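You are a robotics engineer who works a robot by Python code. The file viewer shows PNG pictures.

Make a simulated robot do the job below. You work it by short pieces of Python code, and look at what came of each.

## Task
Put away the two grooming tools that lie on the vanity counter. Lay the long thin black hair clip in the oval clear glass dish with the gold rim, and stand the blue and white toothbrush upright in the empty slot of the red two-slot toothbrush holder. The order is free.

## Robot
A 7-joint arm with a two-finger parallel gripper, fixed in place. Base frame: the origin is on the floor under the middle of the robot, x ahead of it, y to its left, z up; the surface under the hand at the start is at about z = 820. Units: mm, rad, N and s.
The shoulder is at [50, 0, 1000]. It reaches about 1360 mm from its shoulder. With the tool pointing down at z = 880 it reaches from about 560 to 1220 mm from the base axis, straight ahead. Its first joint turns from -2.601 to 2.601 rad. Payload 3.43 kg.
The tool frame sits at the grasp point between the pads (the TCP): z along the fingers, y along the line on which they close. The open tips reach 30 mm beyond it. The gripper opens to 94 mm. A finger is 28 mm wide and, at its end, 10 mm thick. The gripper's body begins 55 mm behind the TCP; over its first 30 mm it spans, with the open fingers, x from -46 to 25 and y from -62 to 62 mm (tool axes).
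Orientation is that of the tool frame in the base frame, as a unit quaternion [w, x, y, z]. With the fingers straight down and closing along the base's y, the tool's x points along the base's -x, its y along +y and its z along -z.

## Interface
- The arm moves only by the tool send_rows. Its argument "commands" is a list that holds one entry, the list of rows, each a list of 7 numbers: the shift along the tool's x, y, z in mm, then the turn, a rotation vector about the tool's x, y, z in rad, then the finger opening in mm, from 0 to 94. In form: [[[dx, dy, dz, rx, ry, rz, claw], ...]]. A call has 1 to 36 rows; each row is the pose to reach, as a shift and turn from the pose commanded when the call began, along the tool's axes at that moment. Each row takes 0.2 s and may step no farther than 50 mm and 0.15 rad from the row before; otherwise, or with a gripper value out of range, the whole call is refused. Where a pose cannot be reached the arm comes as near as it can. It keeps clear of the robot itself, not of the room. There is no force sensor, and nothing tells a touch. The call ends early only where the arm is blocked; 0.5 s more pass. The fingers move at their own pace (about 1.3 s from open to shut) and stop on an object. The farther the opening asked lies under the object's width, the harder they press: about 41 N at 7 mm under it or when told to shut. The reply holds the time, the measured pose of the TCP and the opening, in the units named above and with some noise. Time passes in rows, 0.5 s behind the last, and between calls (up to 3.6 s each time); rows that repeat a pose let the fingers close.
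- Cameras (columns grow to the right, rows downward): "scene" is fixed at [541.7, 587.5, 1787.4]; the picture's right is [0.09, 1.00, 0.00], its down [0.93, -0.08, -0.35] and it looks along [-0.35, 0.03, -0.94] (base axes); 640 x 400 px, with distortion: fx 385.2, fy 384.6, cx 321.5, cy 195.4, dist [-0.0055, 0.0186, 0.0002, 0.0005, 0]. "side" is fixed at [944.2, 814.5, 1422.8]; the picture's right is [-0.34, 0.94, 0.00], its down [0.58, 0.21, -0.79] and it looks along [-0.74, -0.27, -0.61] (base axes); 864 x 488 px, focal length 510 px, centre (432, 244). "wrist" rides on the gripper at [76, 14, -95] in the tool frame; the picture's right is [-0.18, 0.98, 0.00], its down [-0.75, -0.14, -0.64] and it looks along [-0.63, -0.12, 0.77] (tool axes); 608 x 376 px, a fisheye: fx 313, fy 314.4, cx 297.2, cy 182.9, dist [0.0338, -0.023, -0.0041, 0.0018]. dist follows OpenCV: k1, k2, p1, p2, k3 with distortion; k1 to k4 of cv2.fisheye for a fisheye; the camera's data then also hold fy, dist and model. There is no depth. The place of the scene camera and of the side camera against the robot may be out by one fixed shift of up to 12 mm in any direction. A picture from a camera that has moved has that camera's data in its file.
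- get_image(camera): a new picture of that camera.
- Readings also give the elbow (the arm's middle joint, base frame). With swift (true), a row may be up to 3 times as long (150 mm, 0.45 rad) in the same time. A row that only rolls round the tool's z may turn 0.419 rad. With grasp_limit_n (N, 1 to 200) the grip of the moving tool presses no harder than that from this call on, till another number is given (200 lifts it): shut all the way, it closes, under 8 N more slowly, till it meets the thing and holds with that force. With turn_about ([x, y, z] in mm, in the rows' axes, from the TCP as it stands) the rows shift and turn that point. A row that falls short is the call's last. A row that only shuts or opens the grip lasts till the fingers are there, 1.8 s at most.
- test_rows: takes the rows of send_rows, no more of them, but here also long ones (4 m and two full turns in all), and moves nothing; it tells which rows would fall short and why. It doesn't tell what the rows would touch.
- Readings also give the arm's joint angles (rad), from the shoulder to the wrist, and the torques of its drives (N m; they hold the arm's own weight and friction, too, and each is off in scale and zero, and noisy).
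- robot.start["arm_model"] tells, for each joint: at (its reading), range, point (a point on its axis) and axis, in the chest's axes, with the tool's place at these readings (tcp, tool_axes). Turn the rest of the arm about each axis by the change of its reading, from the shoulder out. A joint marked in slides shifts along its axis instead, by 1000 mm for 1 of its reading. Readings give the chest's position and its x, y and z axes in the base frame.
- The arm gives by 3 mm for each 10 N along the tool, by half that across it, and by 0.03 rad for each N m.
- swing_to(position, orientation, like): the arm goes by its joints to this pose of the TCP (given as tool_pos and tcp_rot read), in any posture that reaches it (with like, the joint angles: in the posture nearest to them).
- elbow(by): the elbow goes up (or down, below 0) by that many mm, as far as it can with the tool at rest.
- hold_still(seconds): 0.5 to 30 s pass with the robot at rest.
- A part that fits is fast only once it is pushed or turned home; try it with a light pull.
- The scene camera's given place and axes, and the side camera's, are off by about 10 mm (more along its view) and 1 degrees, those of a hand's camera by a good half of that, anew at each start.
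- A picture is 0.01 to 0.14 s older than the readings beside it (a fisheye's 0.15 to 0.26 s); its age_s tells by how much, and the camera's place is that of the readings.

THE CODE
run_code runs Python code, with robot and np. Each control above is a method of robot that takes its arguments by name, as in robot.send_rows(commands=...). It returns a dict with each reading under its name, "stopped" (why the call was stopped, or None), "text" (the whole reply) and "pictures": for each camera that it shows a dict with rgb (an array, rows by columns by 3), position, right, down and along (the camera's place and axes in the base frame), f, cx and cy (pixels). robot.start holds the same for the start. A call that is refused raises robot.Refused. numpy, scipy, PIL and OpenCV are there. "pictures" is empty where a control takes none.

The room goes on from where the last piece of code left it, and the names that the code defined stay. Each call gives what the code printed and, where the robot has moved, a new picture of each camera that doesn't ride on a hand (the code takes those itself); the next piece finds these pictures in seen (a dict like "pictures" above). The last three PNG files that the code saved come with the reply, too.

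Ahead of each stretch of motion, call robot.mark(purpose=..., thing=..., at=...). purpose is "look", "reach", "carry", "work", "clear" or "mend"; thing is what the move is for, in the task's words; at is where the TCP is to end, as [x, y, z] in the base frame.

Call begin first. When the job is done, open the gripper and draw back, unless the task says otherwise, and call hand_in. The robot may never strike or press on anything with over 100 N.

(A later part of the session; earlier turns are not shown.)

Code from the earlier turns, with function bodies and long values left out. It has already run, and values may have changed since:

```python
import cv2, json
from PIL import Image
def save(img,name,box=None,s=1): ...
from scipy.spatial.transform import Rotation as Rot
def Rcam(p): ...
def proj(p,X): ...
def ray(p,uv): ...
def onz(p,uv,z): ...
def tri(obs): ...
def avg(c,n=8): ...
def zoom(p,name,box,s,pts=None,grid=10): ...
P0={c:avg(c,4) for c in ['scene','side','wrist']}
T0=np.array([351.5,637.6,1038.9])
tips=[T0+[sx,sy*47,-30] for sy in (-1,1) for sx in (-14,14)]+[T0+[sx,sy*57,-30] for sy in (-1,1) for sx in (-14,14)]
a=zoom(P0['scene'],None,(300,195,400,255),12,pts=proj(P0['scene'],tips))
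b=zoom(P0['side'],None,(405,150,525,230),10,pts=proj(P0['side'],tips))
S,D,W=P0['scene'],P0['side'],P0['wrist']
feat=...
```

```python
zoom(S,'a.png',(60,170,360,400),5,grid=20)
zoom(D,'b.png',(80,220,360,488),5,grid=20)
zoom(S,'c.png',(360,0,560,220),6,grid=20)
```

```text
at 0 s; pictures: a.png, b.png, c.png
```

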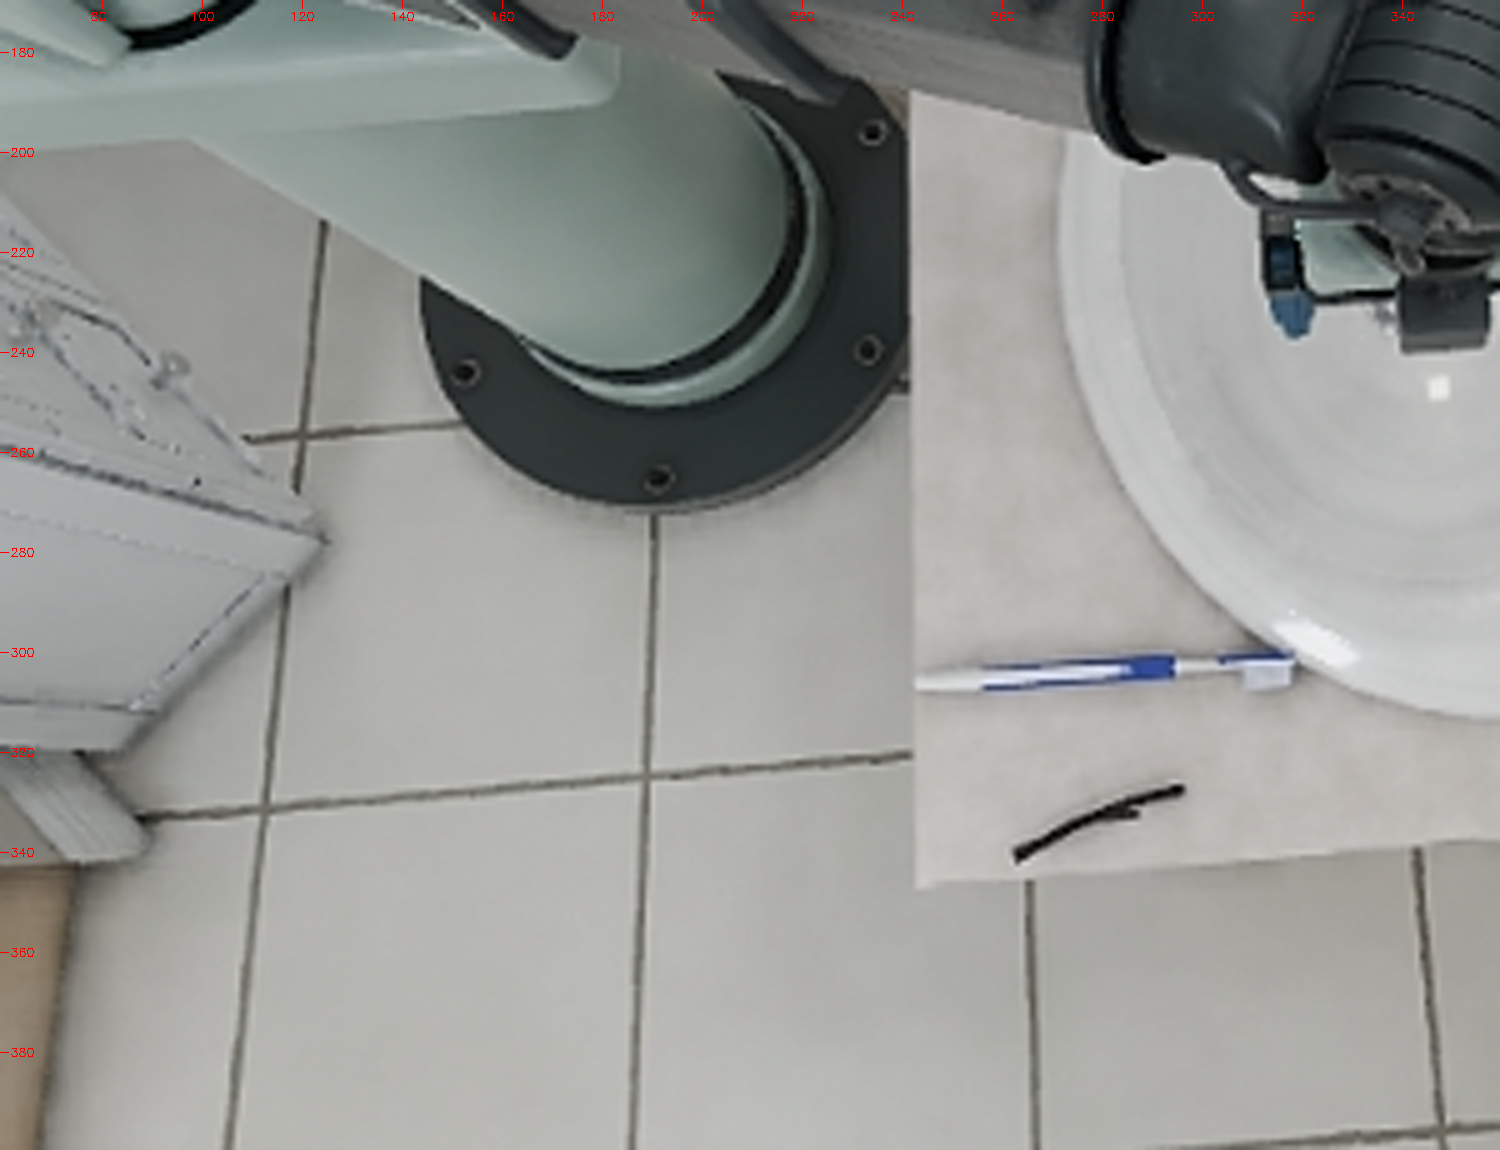

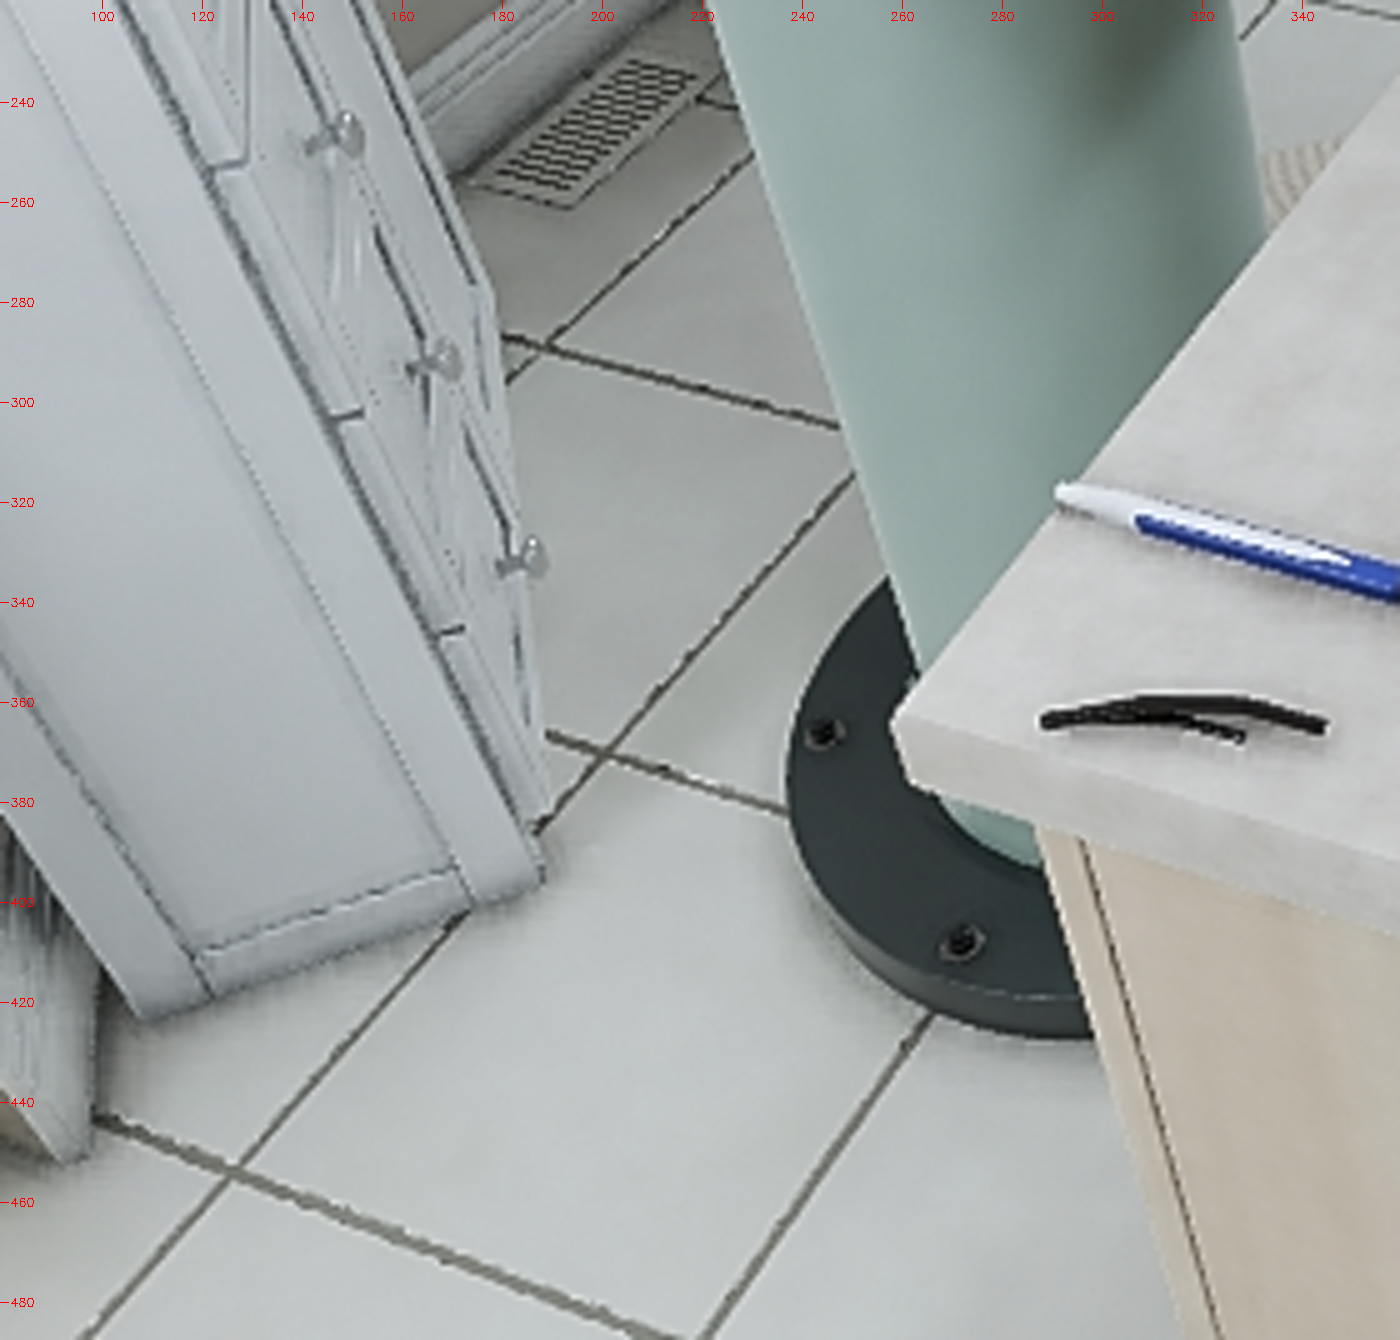

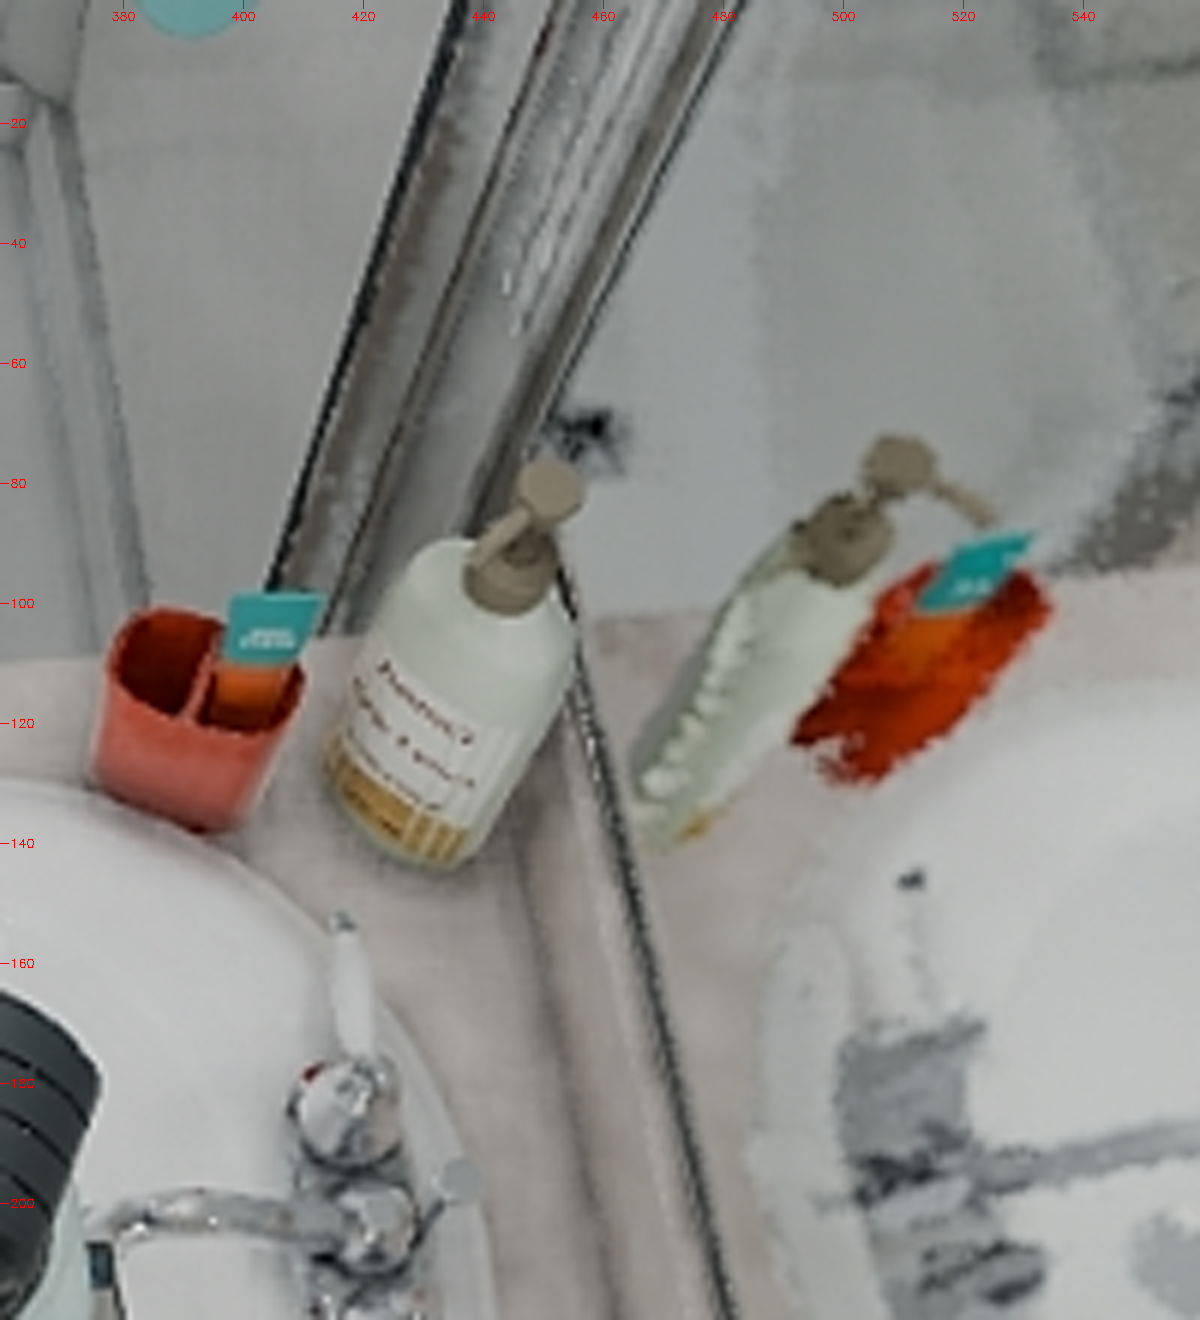

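```python
zoom(W,'a.png',(0,0,180,260),6,grid=20)
zoom(W,'b.png',(180,140,420,290),6,grid=20)
zoom(D,'c.png',(540,90,720,270),7,grid=20)
```

```text
at 0 s; pictures: a.png, b.png, c.png
```

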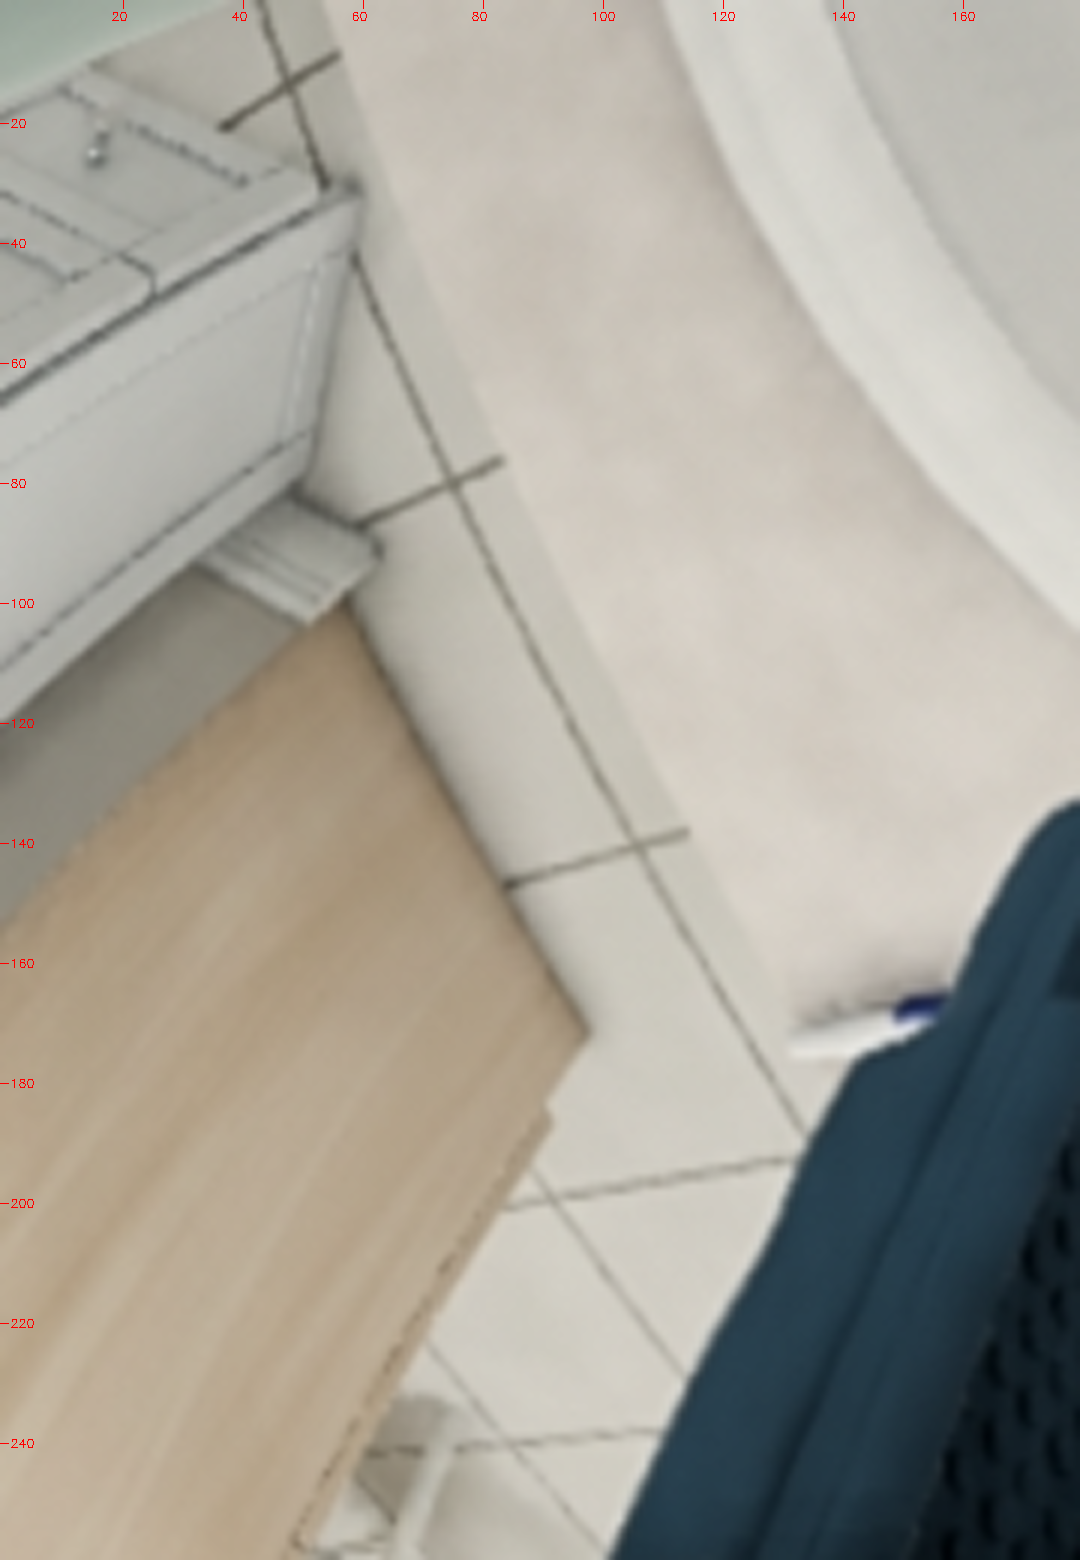

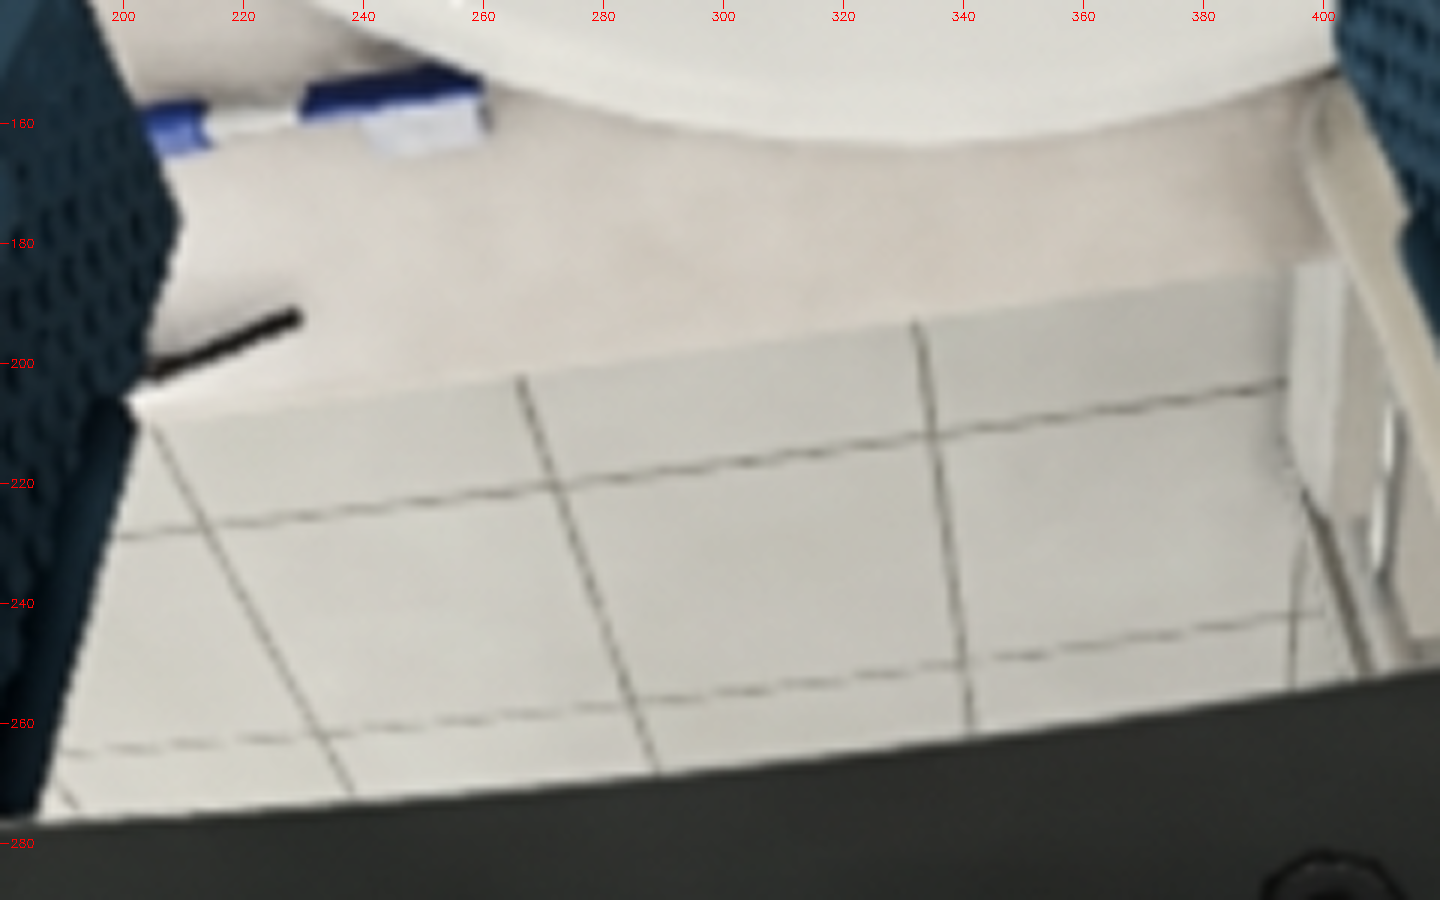

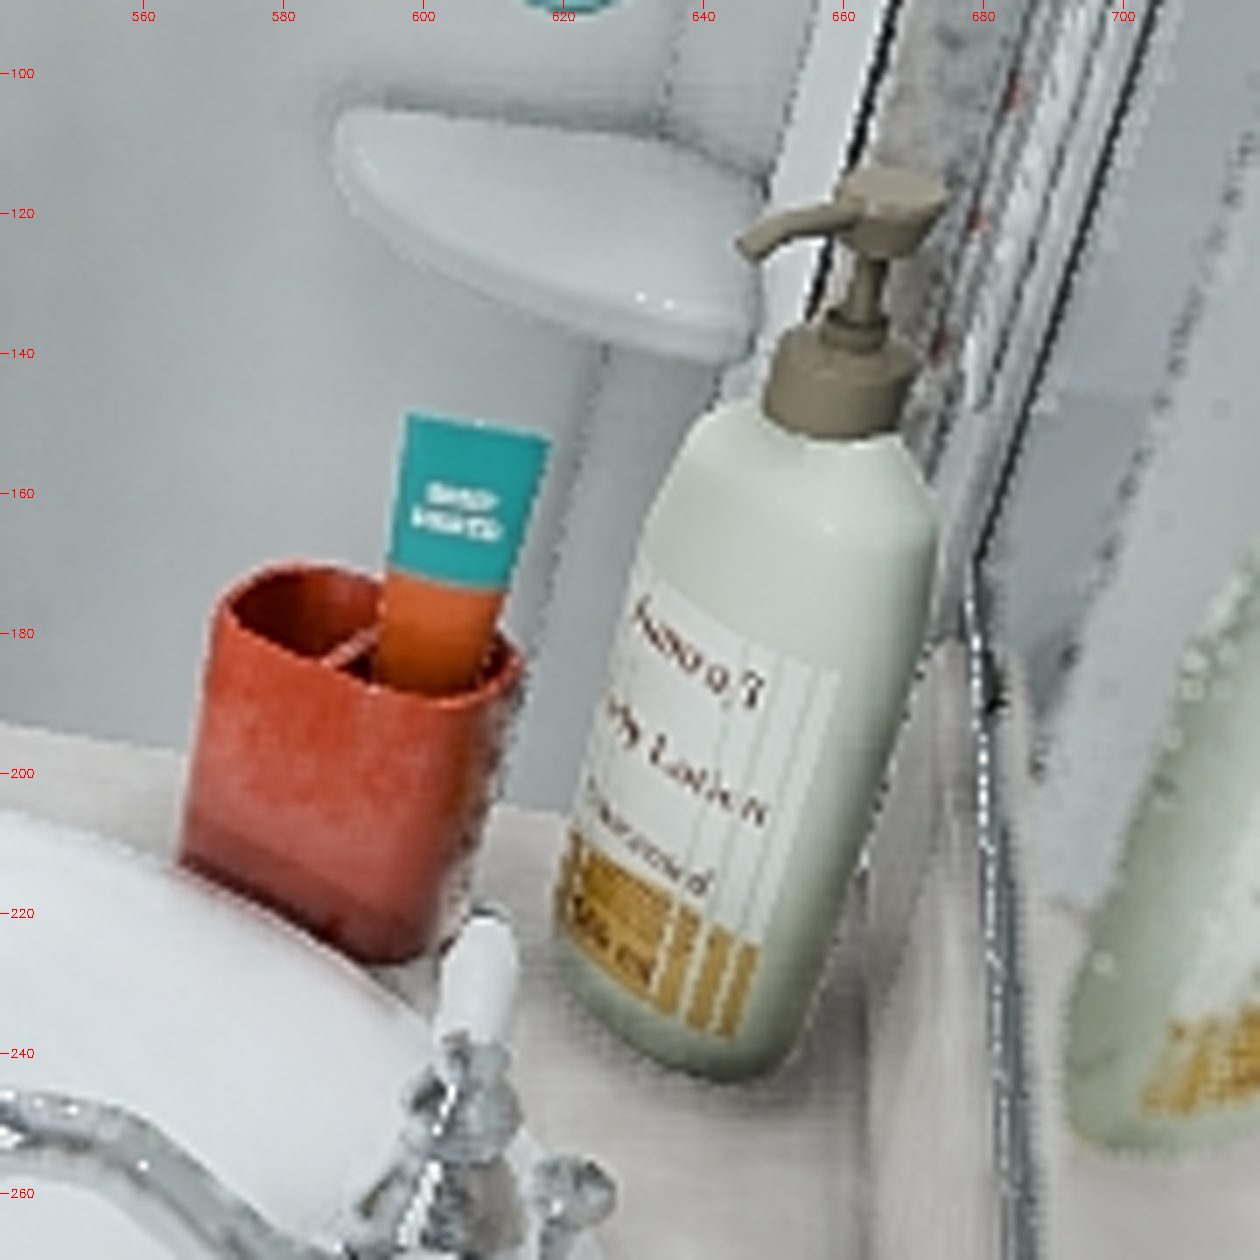

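```python
from scipy.optimize import least_squares
def corr(p,d):
    # d: shift in camera axes (mm), rotation in camera axes
    q=dict(p); R=Rcam(p); U,_,Vt=np.linalg.svd(R); R=U@Vt
    q['position']=np.array(p['position'])+R.T@d[:3]
    R2=Rot.from_rotvec(d[3:]).as_matrix()@R
    q['right'],q['down'],q['along']=R2
    return q
views={'S':('S',S),'D':('D',D),'W0':('W',W)}
obs={
'tbend':{'S':(242.5,306),'D':(290.5,317.7),'W0':(131.3,174)},
'blue_end':{'S':(294.5,302.5),'D':(360.3,335.3),'W0':(213.7,160.5)},
'head':{'S':(318.3,301),'D':(395.3,344),'W0':(259.8,154.8)},
'headb':{'S':(303,301.5),'D':(372.8,337.8),'W0':(229.5,159)},
'clipA':{'S':(262.5,340.6),'D':(288,363.3)},
'clipB':{'S':(296,327.2),'D':(344.5,364.6),'W0':(229.5,192.2)},
'clipC':{'S':(287,332.2),'D':(328.3,366.5)},
'corner':{'S':(242.8,346),'D':(258,362)},
'farcorner':{'S':(241.5,120),'D':(409,171.3)},
'tubeL':{'S':(397.7,98.5),'D':(597.8,148.5)},'tubeR':{'S':(413.6,98.6),'D':(618,152.3)},'div':{'S':(390.3,119.3),'D':(585,185)},
'lotion':{'S':(451.3,81),'D':(666.7,116.8)},
'soap':{'S':(415.5,317.3),'D':(520,323)},
'soapn':{'S':(399.5,297),'D':(507.5,298.5)},
'tapR':{'S':(434,249.5),'D':(597,314.5),'W0':(527,80.5)},
'knob':{'S':(436,196),'D':(621.3,259)},
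'rail':{'S':(517,397),'D':(665,451.5)},
'mirrorc':{'S':(515,368.5),'W0':(543.5,240)},
'cab':{'S':(125,278),'D':(188.3,395.5),'W0':(60,31)},
}
railobs=obs.pop('rail')
# floor grid (i along x, j along y)
grid=[('S',0,0,(120.3,256.8)),('D',0,0,(201.5,370.5)),('W0',0,0,(47.5,13.8)),('S',1,0,(112.5,331.3)),('D',1,0,(126.5,453.5)),('W0',1,0,(75,80)),
('S',1,1,(189,324.7)),('S',2,3,(348,395.5)),('W0',2,0,(105.8,140.3)),('W0',3,-1,(91,199.3)),('W0',4,-1,(85,240.3)),('D',-1,-1,(188.5,288.8)),
('W0',4,1,(213.7,227.3)),('W0',4,2,(272,220.5)),('W0',4,3,(334.8,212)),('W0',5,1,(232.8,262)),('W0',5,2,(285,256.5)),('W0',5,3,(340,250))]
for v,i,j,uv in grid: print(v,i,j,onz(views[v][1],uv,0).round())
for uv in [(152.5,243.8),(191.3,265.3),(233,239.5),(234,195.8)]: print(onz(S,uv,25).round())
```

```text
S 0 0 [  90. -318.    0.]
D 0 0 [ 156. -313.    0.]
W0 0 0 [ 120. -375.    0.]
S 1 0 [ 420. -320.    0.]
D 1 0 [ 482. -317.    0.]
W0 1 0 [ 454. -373.    0.]
S 1 1 [422.  12.   0.]
S 2 3 [761. 678.   0.]
W0 2 0 [ 783. -370.    0.]
W0 3 -1 [1113. -714.    0.]
W0 4 -1 [ 1446. -1043.     0.]
D -1 -1 [-166. -641.    0.]
W0 4 1 [1439.  -33.    0.]
W0 4 2 [1440.  301.    0.]
W0 4 3 [1437.  635.    0.]
W0 5 1 [1767.  -33.    0.]
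W0 5 2 [1761.  302.    0.]
W0 5 3 [1761.  634.    0.]
[  47. -162.   25.]
[165.  22.  25.]
[ 60. 214.  25.]
[-160.  220.   25.]
at 0 s; pictures: none, as the robot has not moved
```

```python
grid=[(v,i,(-2 if uv==(85,240.3) else j),uv) for v,i,j,uv in grid]
bolts=[('S',-60,(152.5,243.8)),('S',0,(191.3,265.3)),('S',60,(233,239.5)),('S',120,(234,195.8)),('D',-60,(244.5,366.3)),('D',0,(271.5,408.3))]
def qR(q): return Rot.from_quat([q[1],q[2],q[3],q[0]]).as_matrix()
poses={'0':(T0,qR([0,0,1,0]))}
# finger corner observations: view, pose, opening, sx(tool), sy(tool), uv
fing=[('W0','0',94,1,-1,(190.5,131)),('W0','0',94,-1,-1,(209.7,176.5)),('W0','0',94,1,1,(402.3,95.7)),('W0','0',94,-1,1,(402.2,148)),
('D','0',94,-1,-1,(429.5,207.9)),('D','0',94,1,-1,(435.5,199)),('D','0',94,-1,1,(494.3,219.8)),('S','0',94,-1,-1,(321,236.3)),('S','0',94,-1,1,(367.6,233))]
zc={'corner':0,'farcorner':0,'tbend':7,'blue_end':9,'head':10,'headb':10,'clipA':3,'clipB':3,'clipC':3}
def BA(verbose=True,zprior=8):
    names=list(obs)
    X0=np.array([tri([(views[v][1],uv) for v,uv in obs[n].items()])[0] for n in names])
    x0=np.r_[np.zeros(18),[120,-340,331,0],[-50,220,25],[2,14,30],820,X0.ravel()]
    def unpack(x):
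        d={'S':x[0:6],'D':x[6:12],'W':x[12:18]}
        return {v:corr(p,d[k]) for v,(k,p) in views.items()},d
    def res(x,lab=None):
        C,d=unpack(x); r=[]
        def add(l,e):
            r.extend(np.ravel(e))
            if lab is not None: lab.append((l,np.round(np.ravel(e),1)))
        add('pS',d['S']/[10,10,14,.015,.015,.015]); add('pD',d['D']/[10,10,14,.015,.015,.015]); add('pW',d['W']/[4,4,6,.008,.008,.008])
        gx,gy,gs,ga=x[18:22]; bx,bR,bh=x[22:25]; eg,fw,fl=x[25:28]; z0=x[28]
        for v,i,j,uv in grid:
            X=[gx+gs*(i*np.cos(ga)-j*np.sin(ga)),gy+gs*(i*np.sin(ga)+j*np.cos(ga)),0]
            add(('g',v,i,j),(proj(C[v],X)[0]-uv)/.5)
        for v,a,uv in bolts:
            a=np.radians(a); add(('b',v),(proj(C[v],[bx+bR*np.cos(a),bR*np.sin(a),bh])[0]-uv)/.6)
        for v,ps,op,sx,sy,uv in fing:
            T,R=poses[ps]; add(('f',v,sx,sy),(proj(C[v],T+R@[sx*fw,sy*(op/2+eg),fl])[0]-uv)/.6)
        add('fp',[(eg-1)/2,(fw-14)/.5,(fl-30)/.7,(z0-820)/zprior])
        X=x[29:].reshape(-1,3)
        for n,Xi in zip(names,X):
            for v,uv in obs[n].items(): add((n,v),(proj(C[v],Xi)[0]-uv)/(.6 if v in 'SD' or v[0] in 'SD' else .9))
            if n in zc: add((n,'z'),(Xi[2]-z0-zc[n])/2.5)
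        return np.array(r)
    s=least_squares(res,x0,loss='soft_l1',f_scale=1.5,x_scale='jac')
    cov=np.linalg.pinv(s.jac.T@s.jac); sd=np.sqrt(np.diag(cov))
    C,d=unpack(s.x); lab=[]; res(s.x,lab)
    X=dict(zip(names,s.x[29:].reshape(-1,3)))
    if verbose:
        print('cost',s.cost)
        for k in d: print(k,d[k][:3].round(1),np.degrees(d[k][3:]).round(2))
        print(s.x[18:29].round(3),sd[18:29].round(2))
        for n,e in zip(names,sd[29:].reshape(-1,3)): print(n,X[n].round(1),e.round(1))
        print([l for l in lab if np.abs(l[1]).max()>1.8])
    return C,d,X
np.set_printoptions(suppress=True,linewidth=160)
C,dc,X=BA()
```

```text
cost 33.06806394688145
S [ 2.5 15.5  2.7] [0.83 1.17 0.52]
D [-8.5  7.3  6.5] [-0.67  0.38 -0.49]
W [-4.2 -2.2  3.7] [ 0.56 -0.91 -0.03]
[ 139.528 -354.221  331.821    0.007    2.223  214.11    50.593    1.193   13.801   29.823  819.836] [4.28 3.78 1.11 0.   4.89 1.72 6.02 0.48 0.21 0.7  1.7 ]
tbend [476.2 389.2 825.3] [1.7 2.  1.8]
blue_end [476.7 514.2 828.5] [1.5 1.3 1.7]
head [477.5 572.5 830.9] [1.5 1.  1.7]
headb [476.5 535.2 830.5] [1.5 1.2 1.7]
clipA [557.  435.2 823. ] [2.2 2.  2.3]
clipB [532.9 515.5 824.2] [1.9 1.4 1.8]
clipC [542.5 493.7 822.6] [2.2 1.7 2.3]
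corner [566.2 388.4 818.3] [2.3 2.3 2.4]
farcorner [-40.6 387.7 820.1] [4.  2.3 2.4]
tubeL [ 29.  800.9 978. ] [4.1 2.2 2.8]
tubeR [ 33.1 837.9 978.2] [4.1 2.5 2.8]
div [ 42.7 791.5 905.4] [4.1 2.2 3.1]
lotion [  49.9  900.8 1062.4] [4.1 2.9 2.6]
soap [536.  759.5 996.5] [2.1 1.3 1.8]
soapn [495.2 736.  990.4] [1.9 1.1 1.8]
tapR [388.3 847.  898.7] [1.1 2.  1.6]
knob [263.  870.6 909.8] [2.5 2.3 2.6]
mirrorc [647.6 967.7 904.9] [3.4 3.6 2.4]
cab [ 242.6 -319.4    4.1] [5.  6.4 7.8]
[('pW', array([-1. , -0.6,  0.6,  1.2, -2. , -0.1])), (('g', 'W0', 0, 0), array([-0.9, -2.5])), (('g', 'S', 2, 3), array([-3.1,  0.2])), (('g', 'W0', 3, -1), array([2.9, 0.8])), (('b', 'S'), array([-0.1,  2.1]))]
at 0 s; pictures: none, as the robot has not moved
```

```python
def goldpts(p,box):
    x0,y0,x1,y1=box; im=p['rgb'][y0:y1,x0:x1].astype(int)
    m=(im[...,0]-im[...,2])>38
    v,u=np.nonzero(m); return np.c_[u+x0,v+y0]
G={'S':goldpts(S,(430,275,488,331)),'D':goldpts(D,(575,370,668,466)),'W0':goldpts(W,(480,104,548,182))}
print({k:len(v) for k,v in G.items()})
def ell(x,n=400):
    t=np.linspace(0,2*np.pi,n); c,s=np.cos(x[5]),np.sin(x[5]); a=x[3]*np.cos(t); b=x[4]*np.sin(t)
    return np.c_[x[0]+c*a-s*b,x[1]+s*a+c*b,np.full(n,x[2])]
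from scipy.spatial import cKDTree
def fitdish(C,G):
    def r(x):
        return np.concatenate([cKDTree(proj(C[v],ell(x,2000))).query(G[v])[0] for v in G])
    s=least_squares(r,[500,880,850,65,42,.8],diff_step=1e-4,loss='soft_l1'); return s.x,np.sqrt(np.mean(s.fun**2))
dish,e=fitdish(C,G); print(dish.round(2),np.degrees(dish[5]),e)
print('rail',tri([(C[v],uv) for v,uv in railobs.items()]))
for uv in [(485.5,326),(474,275),(463,222),(447,150)]: print('splash foot',onz(C['S'],uv,820).round())
for uv in [(665,400),(664,300),(663,230)]: print('splash foot D',onz(C['D'],uv,820).round())
print('splash top',tri([(C['S'],(498,326)),(C['W0'],(557,197))]))
print('mirror far corner',tri([(C['S'],(452,92)),(C['D'],(678.5,170))]))
rimS=[(378.3,110),(380.5,104.5),(385,101),(391,101.7),(396,103.5),(410,113),(408.5,118),(404,121.3),(397,121.2),(390.3,119.3),(383,116),(379.3,113.5)]
for uv in rimS: print('rim',onz(C['S'],uv,906).round())
rimD=[(571.5,177),(574,172.5),(581,170.3),(588,171.3),(593,173),(613.5,184),(612,187.5),(606,190),(597,189),(585,185),(576,181.5)]
for uv in rimD: print('rimD',onz(C['D'],uv,906).round())
print('div2',onz(C['S'],(395.3,107),906).round())
```

```text
{'S': 40, 'D': 441, 'W0': 825}
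[506.89 897.32 845.89  60.9   41.87   0.69] 39.31695478385489 1.2508069219389177
rail (array([ 677.53707261,  901.04405396, 1038.79409686]), [array([-0.3,  0.1]), array([ 0.7, -0. ])])
splash foot [563. 958. 820.]
splash foot [444. 956. 820.]
splash foot [309. 956. 820.]
splash foot [102. 953. 820.]
splash foot D [440. 956. 820.]
splash foot D [231. 956. 820.]
splash foot D [ 19. 954. 820.]
splash top (array([562.67703116, 957.26999248, 896.87663227]), [array([ 0.8, -0.7]), array([-1.5,  0.6])])
mirror far corner (array([ -2.1196273 , 950.5056051 , 942.42259069]), [array([ 0.4, -0.2]), array([-0.6,  0.2])])
rim [ 13. 764. 906.]
rim [ -3. 772. 906.]
rim [-13. 785. 906.]
rim [-10. 800. 906.]
rim [ -3. 813. 906.]
rim [ 29. 845. 906.]
rim [ 43. 839. 906.]
rim [ 52. 826. 906.]
rim [ 50. 808. 906.]
rim [ 43. 791. 906.]
rim [ 32. 774. 906.]
rim [ 23. 765. 906.]
rimD [ 21. 763. 906.]
rimD [  1. 765. 906.]
rimD [-13. 777. 906.]
rimD [-13. 791. 906.]
rimD [ -9. 801. 906.]
rimD [ 22. 843. 906.]
rimD [ 37. 841. 906.]
rimD [ 50. 831. 906.]
rimD [ 52. 815. 906.]
rimD [ 44. 792. 906.]
rimD [ 36. 774. 906.]
div2 [  7. 809. 906.]
at 0 s; pictures: none, as the robot has not moved
```

```python
from scipy.spatial.transform import Slerp
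from scipy.interpolate import CubicSpline, PchipInterpolator
def Rdown(th):
    t=np.radians(th); x=np.array([np.cos(t),np.sin(t),0]); z=np.array([0,0,-1.]); return np.c_[x,np.cross(z,x),z]
cmd={'p':T0.copy(),'R':Rdown(180),'g':94.}
def mkrows(ps,Rs,gs):
    rows=[]
    for p,R,g in zip(ps,Rs,gs):
        rows.append([*(cmd['R'].T@(p-cmd['p'])),*Rot.from_matrix(cmd['R'].T@R).as_rotvec(),float(g)])
    return [[float(v) for v in r] for r in rows]
def ease(n):
    t=np.arange(1,n+1)/n; return 0.5-0.5*np.cos(np.pi*t)
def line(p,R,g,n):
    s=ease(n); sl=Slerp([0,1],Rot.from_matrix([cmd['R'],R]))
    ps=[cmd['p']+(np.array(p)-cmd['p'])*k for k in s]; Rs=list(sl(np.clip(s,0,1)).as_matrix())
    gs=[g]*n
    return ps,Rs,gs
def steps(ps,Rs):
    P=[cmd['p']]+list(ps); Q=[cmd['R']]+list(Rs)
    return max(np.linalg.norm(P[i+1]-P[i]) for i in range(len(ps))), max(Rot.from_matrix(Q[i].T@Q[i+1]).magnitude() for i in range(len(ps)))
log=[]
def send(ps,Rs,gs,**kw):
    r=robot.send_rows(commands=[mkrows(ps,Rs,gs)],**kw)
    cmd.update(p=np.array(ps[-1],float),R=Rs[-1],g=gs[-1]); log.append(r)
    print(r['text']); print('stopped',r['stopped'],'err',(np.array(r['tool_pos'])-cmd['p']).round(1),np.degrees(Rot.from_matrix(qR(r['tcp_rot'])@cmd['R'].T).as_rotvec()).round(2))
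    return r
def test(ps,Rs,gs):
    print(steps(ps,Rs)); print(robot.test_rows(commands=[mkrows(ps,Rs,gs)])['text'])
tgt=np.array([543,475,900.])
tr=line(tgt,Rdown(286.7),40,20)
test(*tr)
robot.mark(purpose='reach',thing='black hair clip',at=[543,475,851])
r=send(*tr)
P1={c:avg(c,4) for c in ['scene','side','wrist']}
zoom(P1['wrist'],'a.png',(0,0,608,376),2,grid=50)
zoom(P1['wrist'],'b.png',(200,0,400,200),6,grid=20)
zoom(P1['side'],'c.png',(250,240,410,390),8)
```

```text
(np.float64(22.45314454252621), 0.14566131713053562)
every row is in reach
clock: 4.3
tool_pos: [543.3, 476.8, 900.0]
tcp_rot: [0.0, 0.802, -0.598, -0.002]
gripper_width: 39.9
joint angles: [-0.766, 1.716, 0.096, 0.096, 0.005, -1.717, -1.093]
joint torques: [-0.6, 23.31, 5.63, 3.49, -0.07, -0.01, -0.06]
elbow: [471.4, 407.1, 1086.6]
joints allow a turn about the tool's z of: [4.014, -1.92]
chest position: [-1.1, 0.2, 1000.9]
chest axes: [[1.0, 0.0, 0.0], [0.0, 1.0, 0.0], [0.0, 0.0, 1.0]]
stopped None err [0.3 1.8 0. ] [ 0.14  0.18 -0.12]
at 4 s; pictures: scene, side, a.png, b.png, c.png
```

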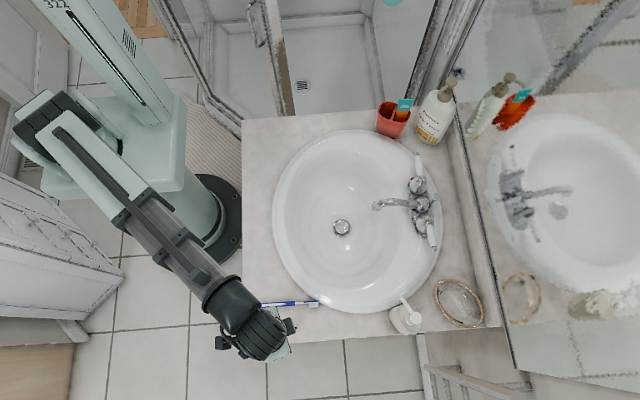

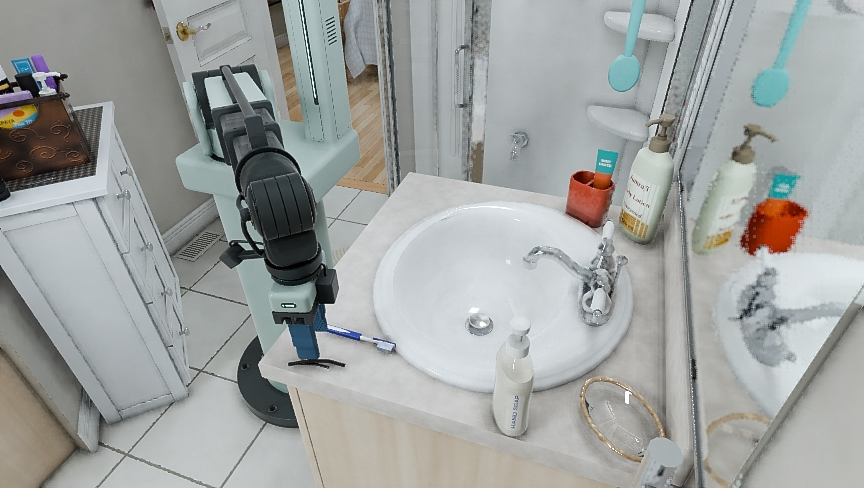

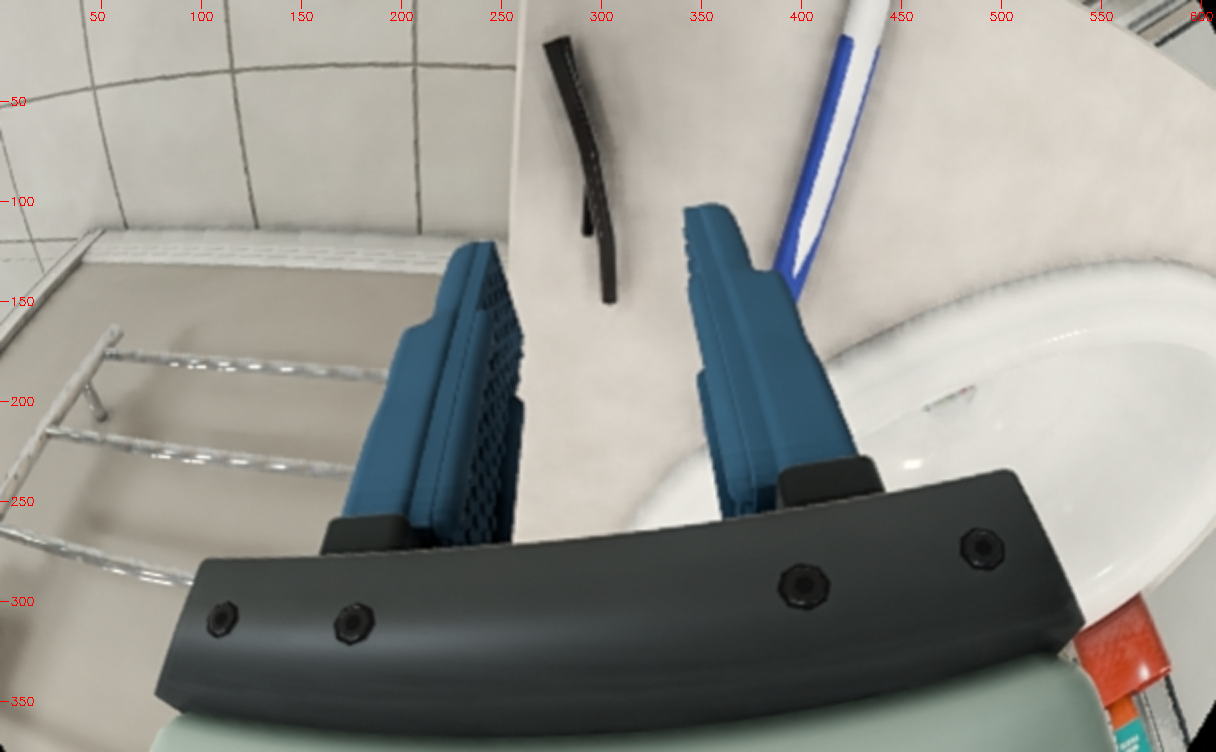

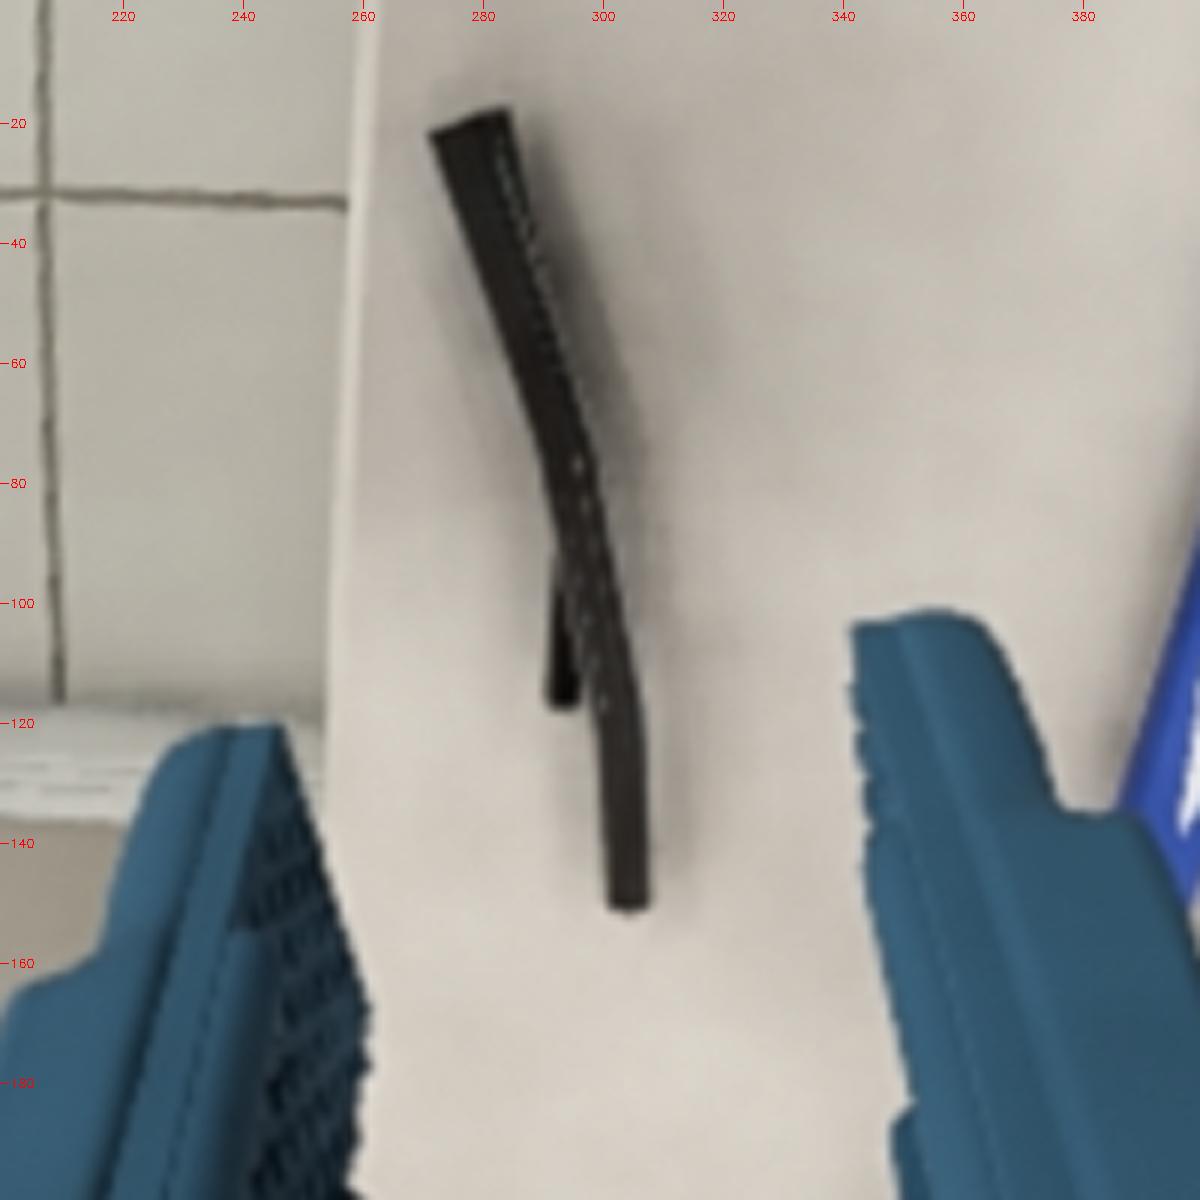

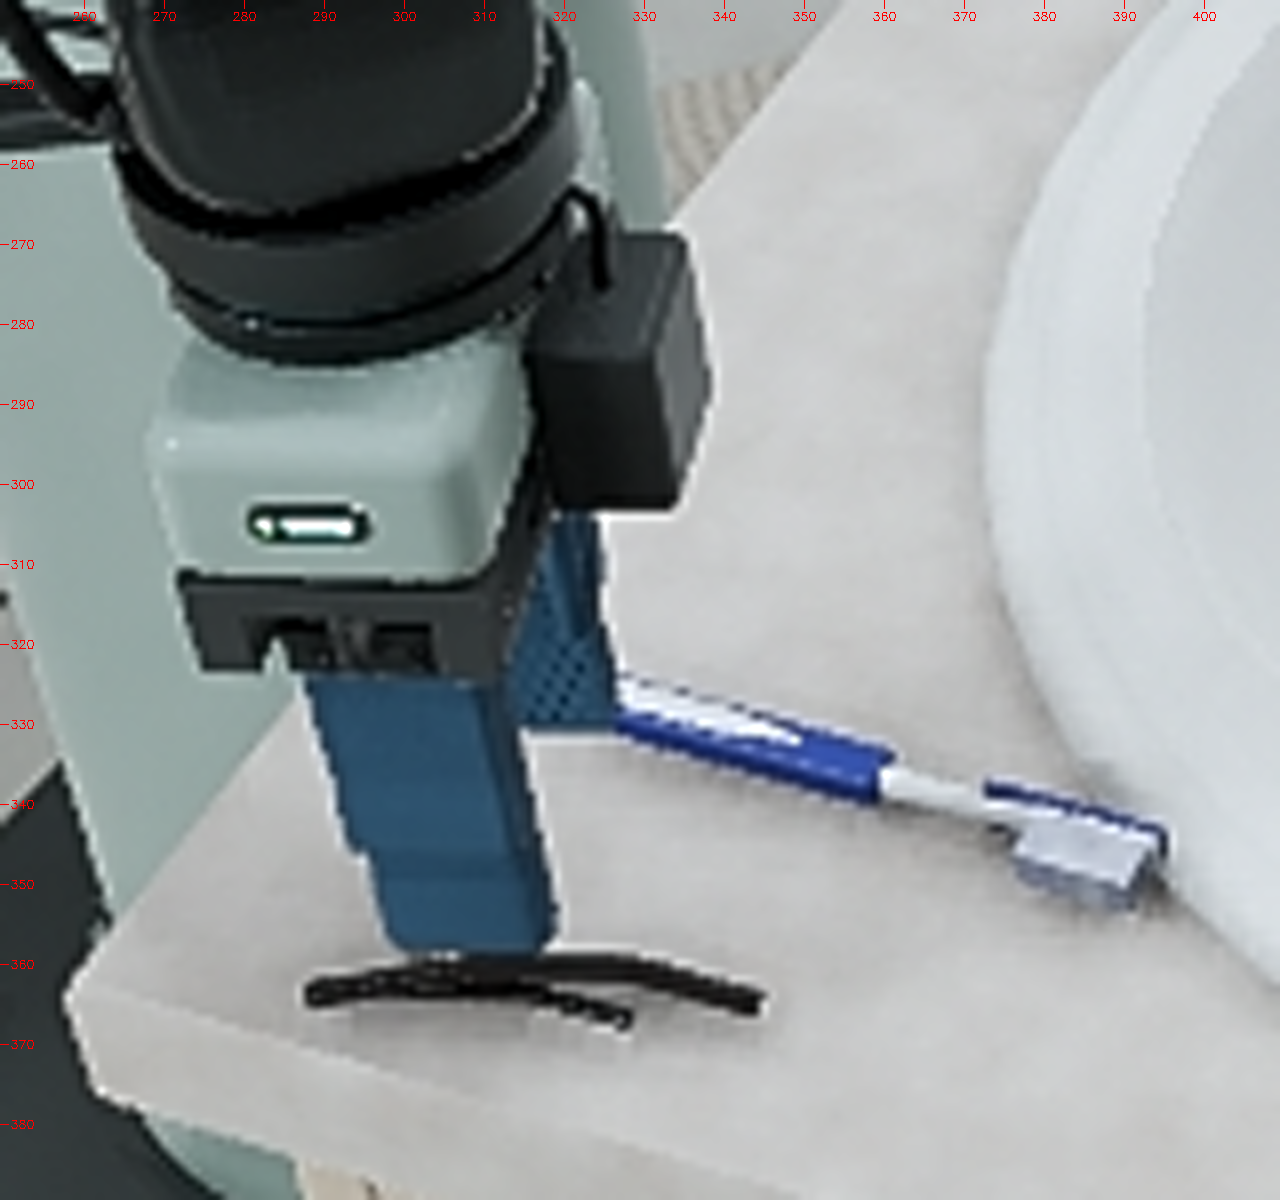

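```python
W1=P1['wrist']
print({k:v for k,v in W1.items() if k!='rgb'})
zoom(W1,'a.png',(0,0,260,140),6,grid=20)
zoom(W1,'b.png',(360,0,608,376),4,grid=20)
W1c=corr(W1,dc['W'])
for uv in [(46,43),(115,34.5),(206.7,31.7)]: 
    x=onz(W1c,uv,0); print(x.round(),((x[:2]-[139.5,-354])/331.8).round(2))
for n in ['clipA','clipB','clipC']: print(n,proj(W1c,X[n]).round(1))
T1=np.array(r['tool_pos']); R1=qR(r['tcp_rot'])
for sx in (1,-1):
    for sy in (-1,1):
        x=T1+R1@[sx*13.8,sy*21.2,29.8]; print(sx,sy,proj(W1c,x).round(1),proj(C['D'],x).round(1),proj(C['D'],x+R1[:,1]*sy*9).round(1))
zoom(P1['side'],'c.png',(280,310,350,375),16)
```

```text
{'position': array([552.5, 398.2, 994.6]), 'right': array([-0.9944, -0.1053,  0.0037]), 'down': array([-0.0781,  0.7607,  0.6444]), 'along': array([-0.0706,  0.6405, -0.7647]), 'f': 313.0, 'cx': 297.2, 'cy': 182.9, 'fy': 314.4, 'dist': array([ 0.0338, -0.023 , -0.0041,  0.0018]), 'model': 'fisheye', 'age_s': 0.212}
[1456.  656.    0.] [3.97 3.04]
[1130.  653.    0.] [2.99 3.03]
[799. 649.   0.] [1.99 3.02]
clipA [[283.2  24.6]]
clipB [[308.6 153.9]]
clipC [[297.9 122.1]]
1 -1 [[249.9 123.5]] [[299.4 353.1]] [[297.7 358.2]]
1 1 [[345.8 108.1]] [[307.  330.4]] [[308.6 325.8]]
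-1 -1 [[264.5 171.8]] [[319.1 353.7]] [[317.6 358.9]]
-1 1 [[350.5 159.1]] [[325.9 331. ]] [[327.2 326.4]]
at 4 s; pictures: a.png, b.png, c.png
```

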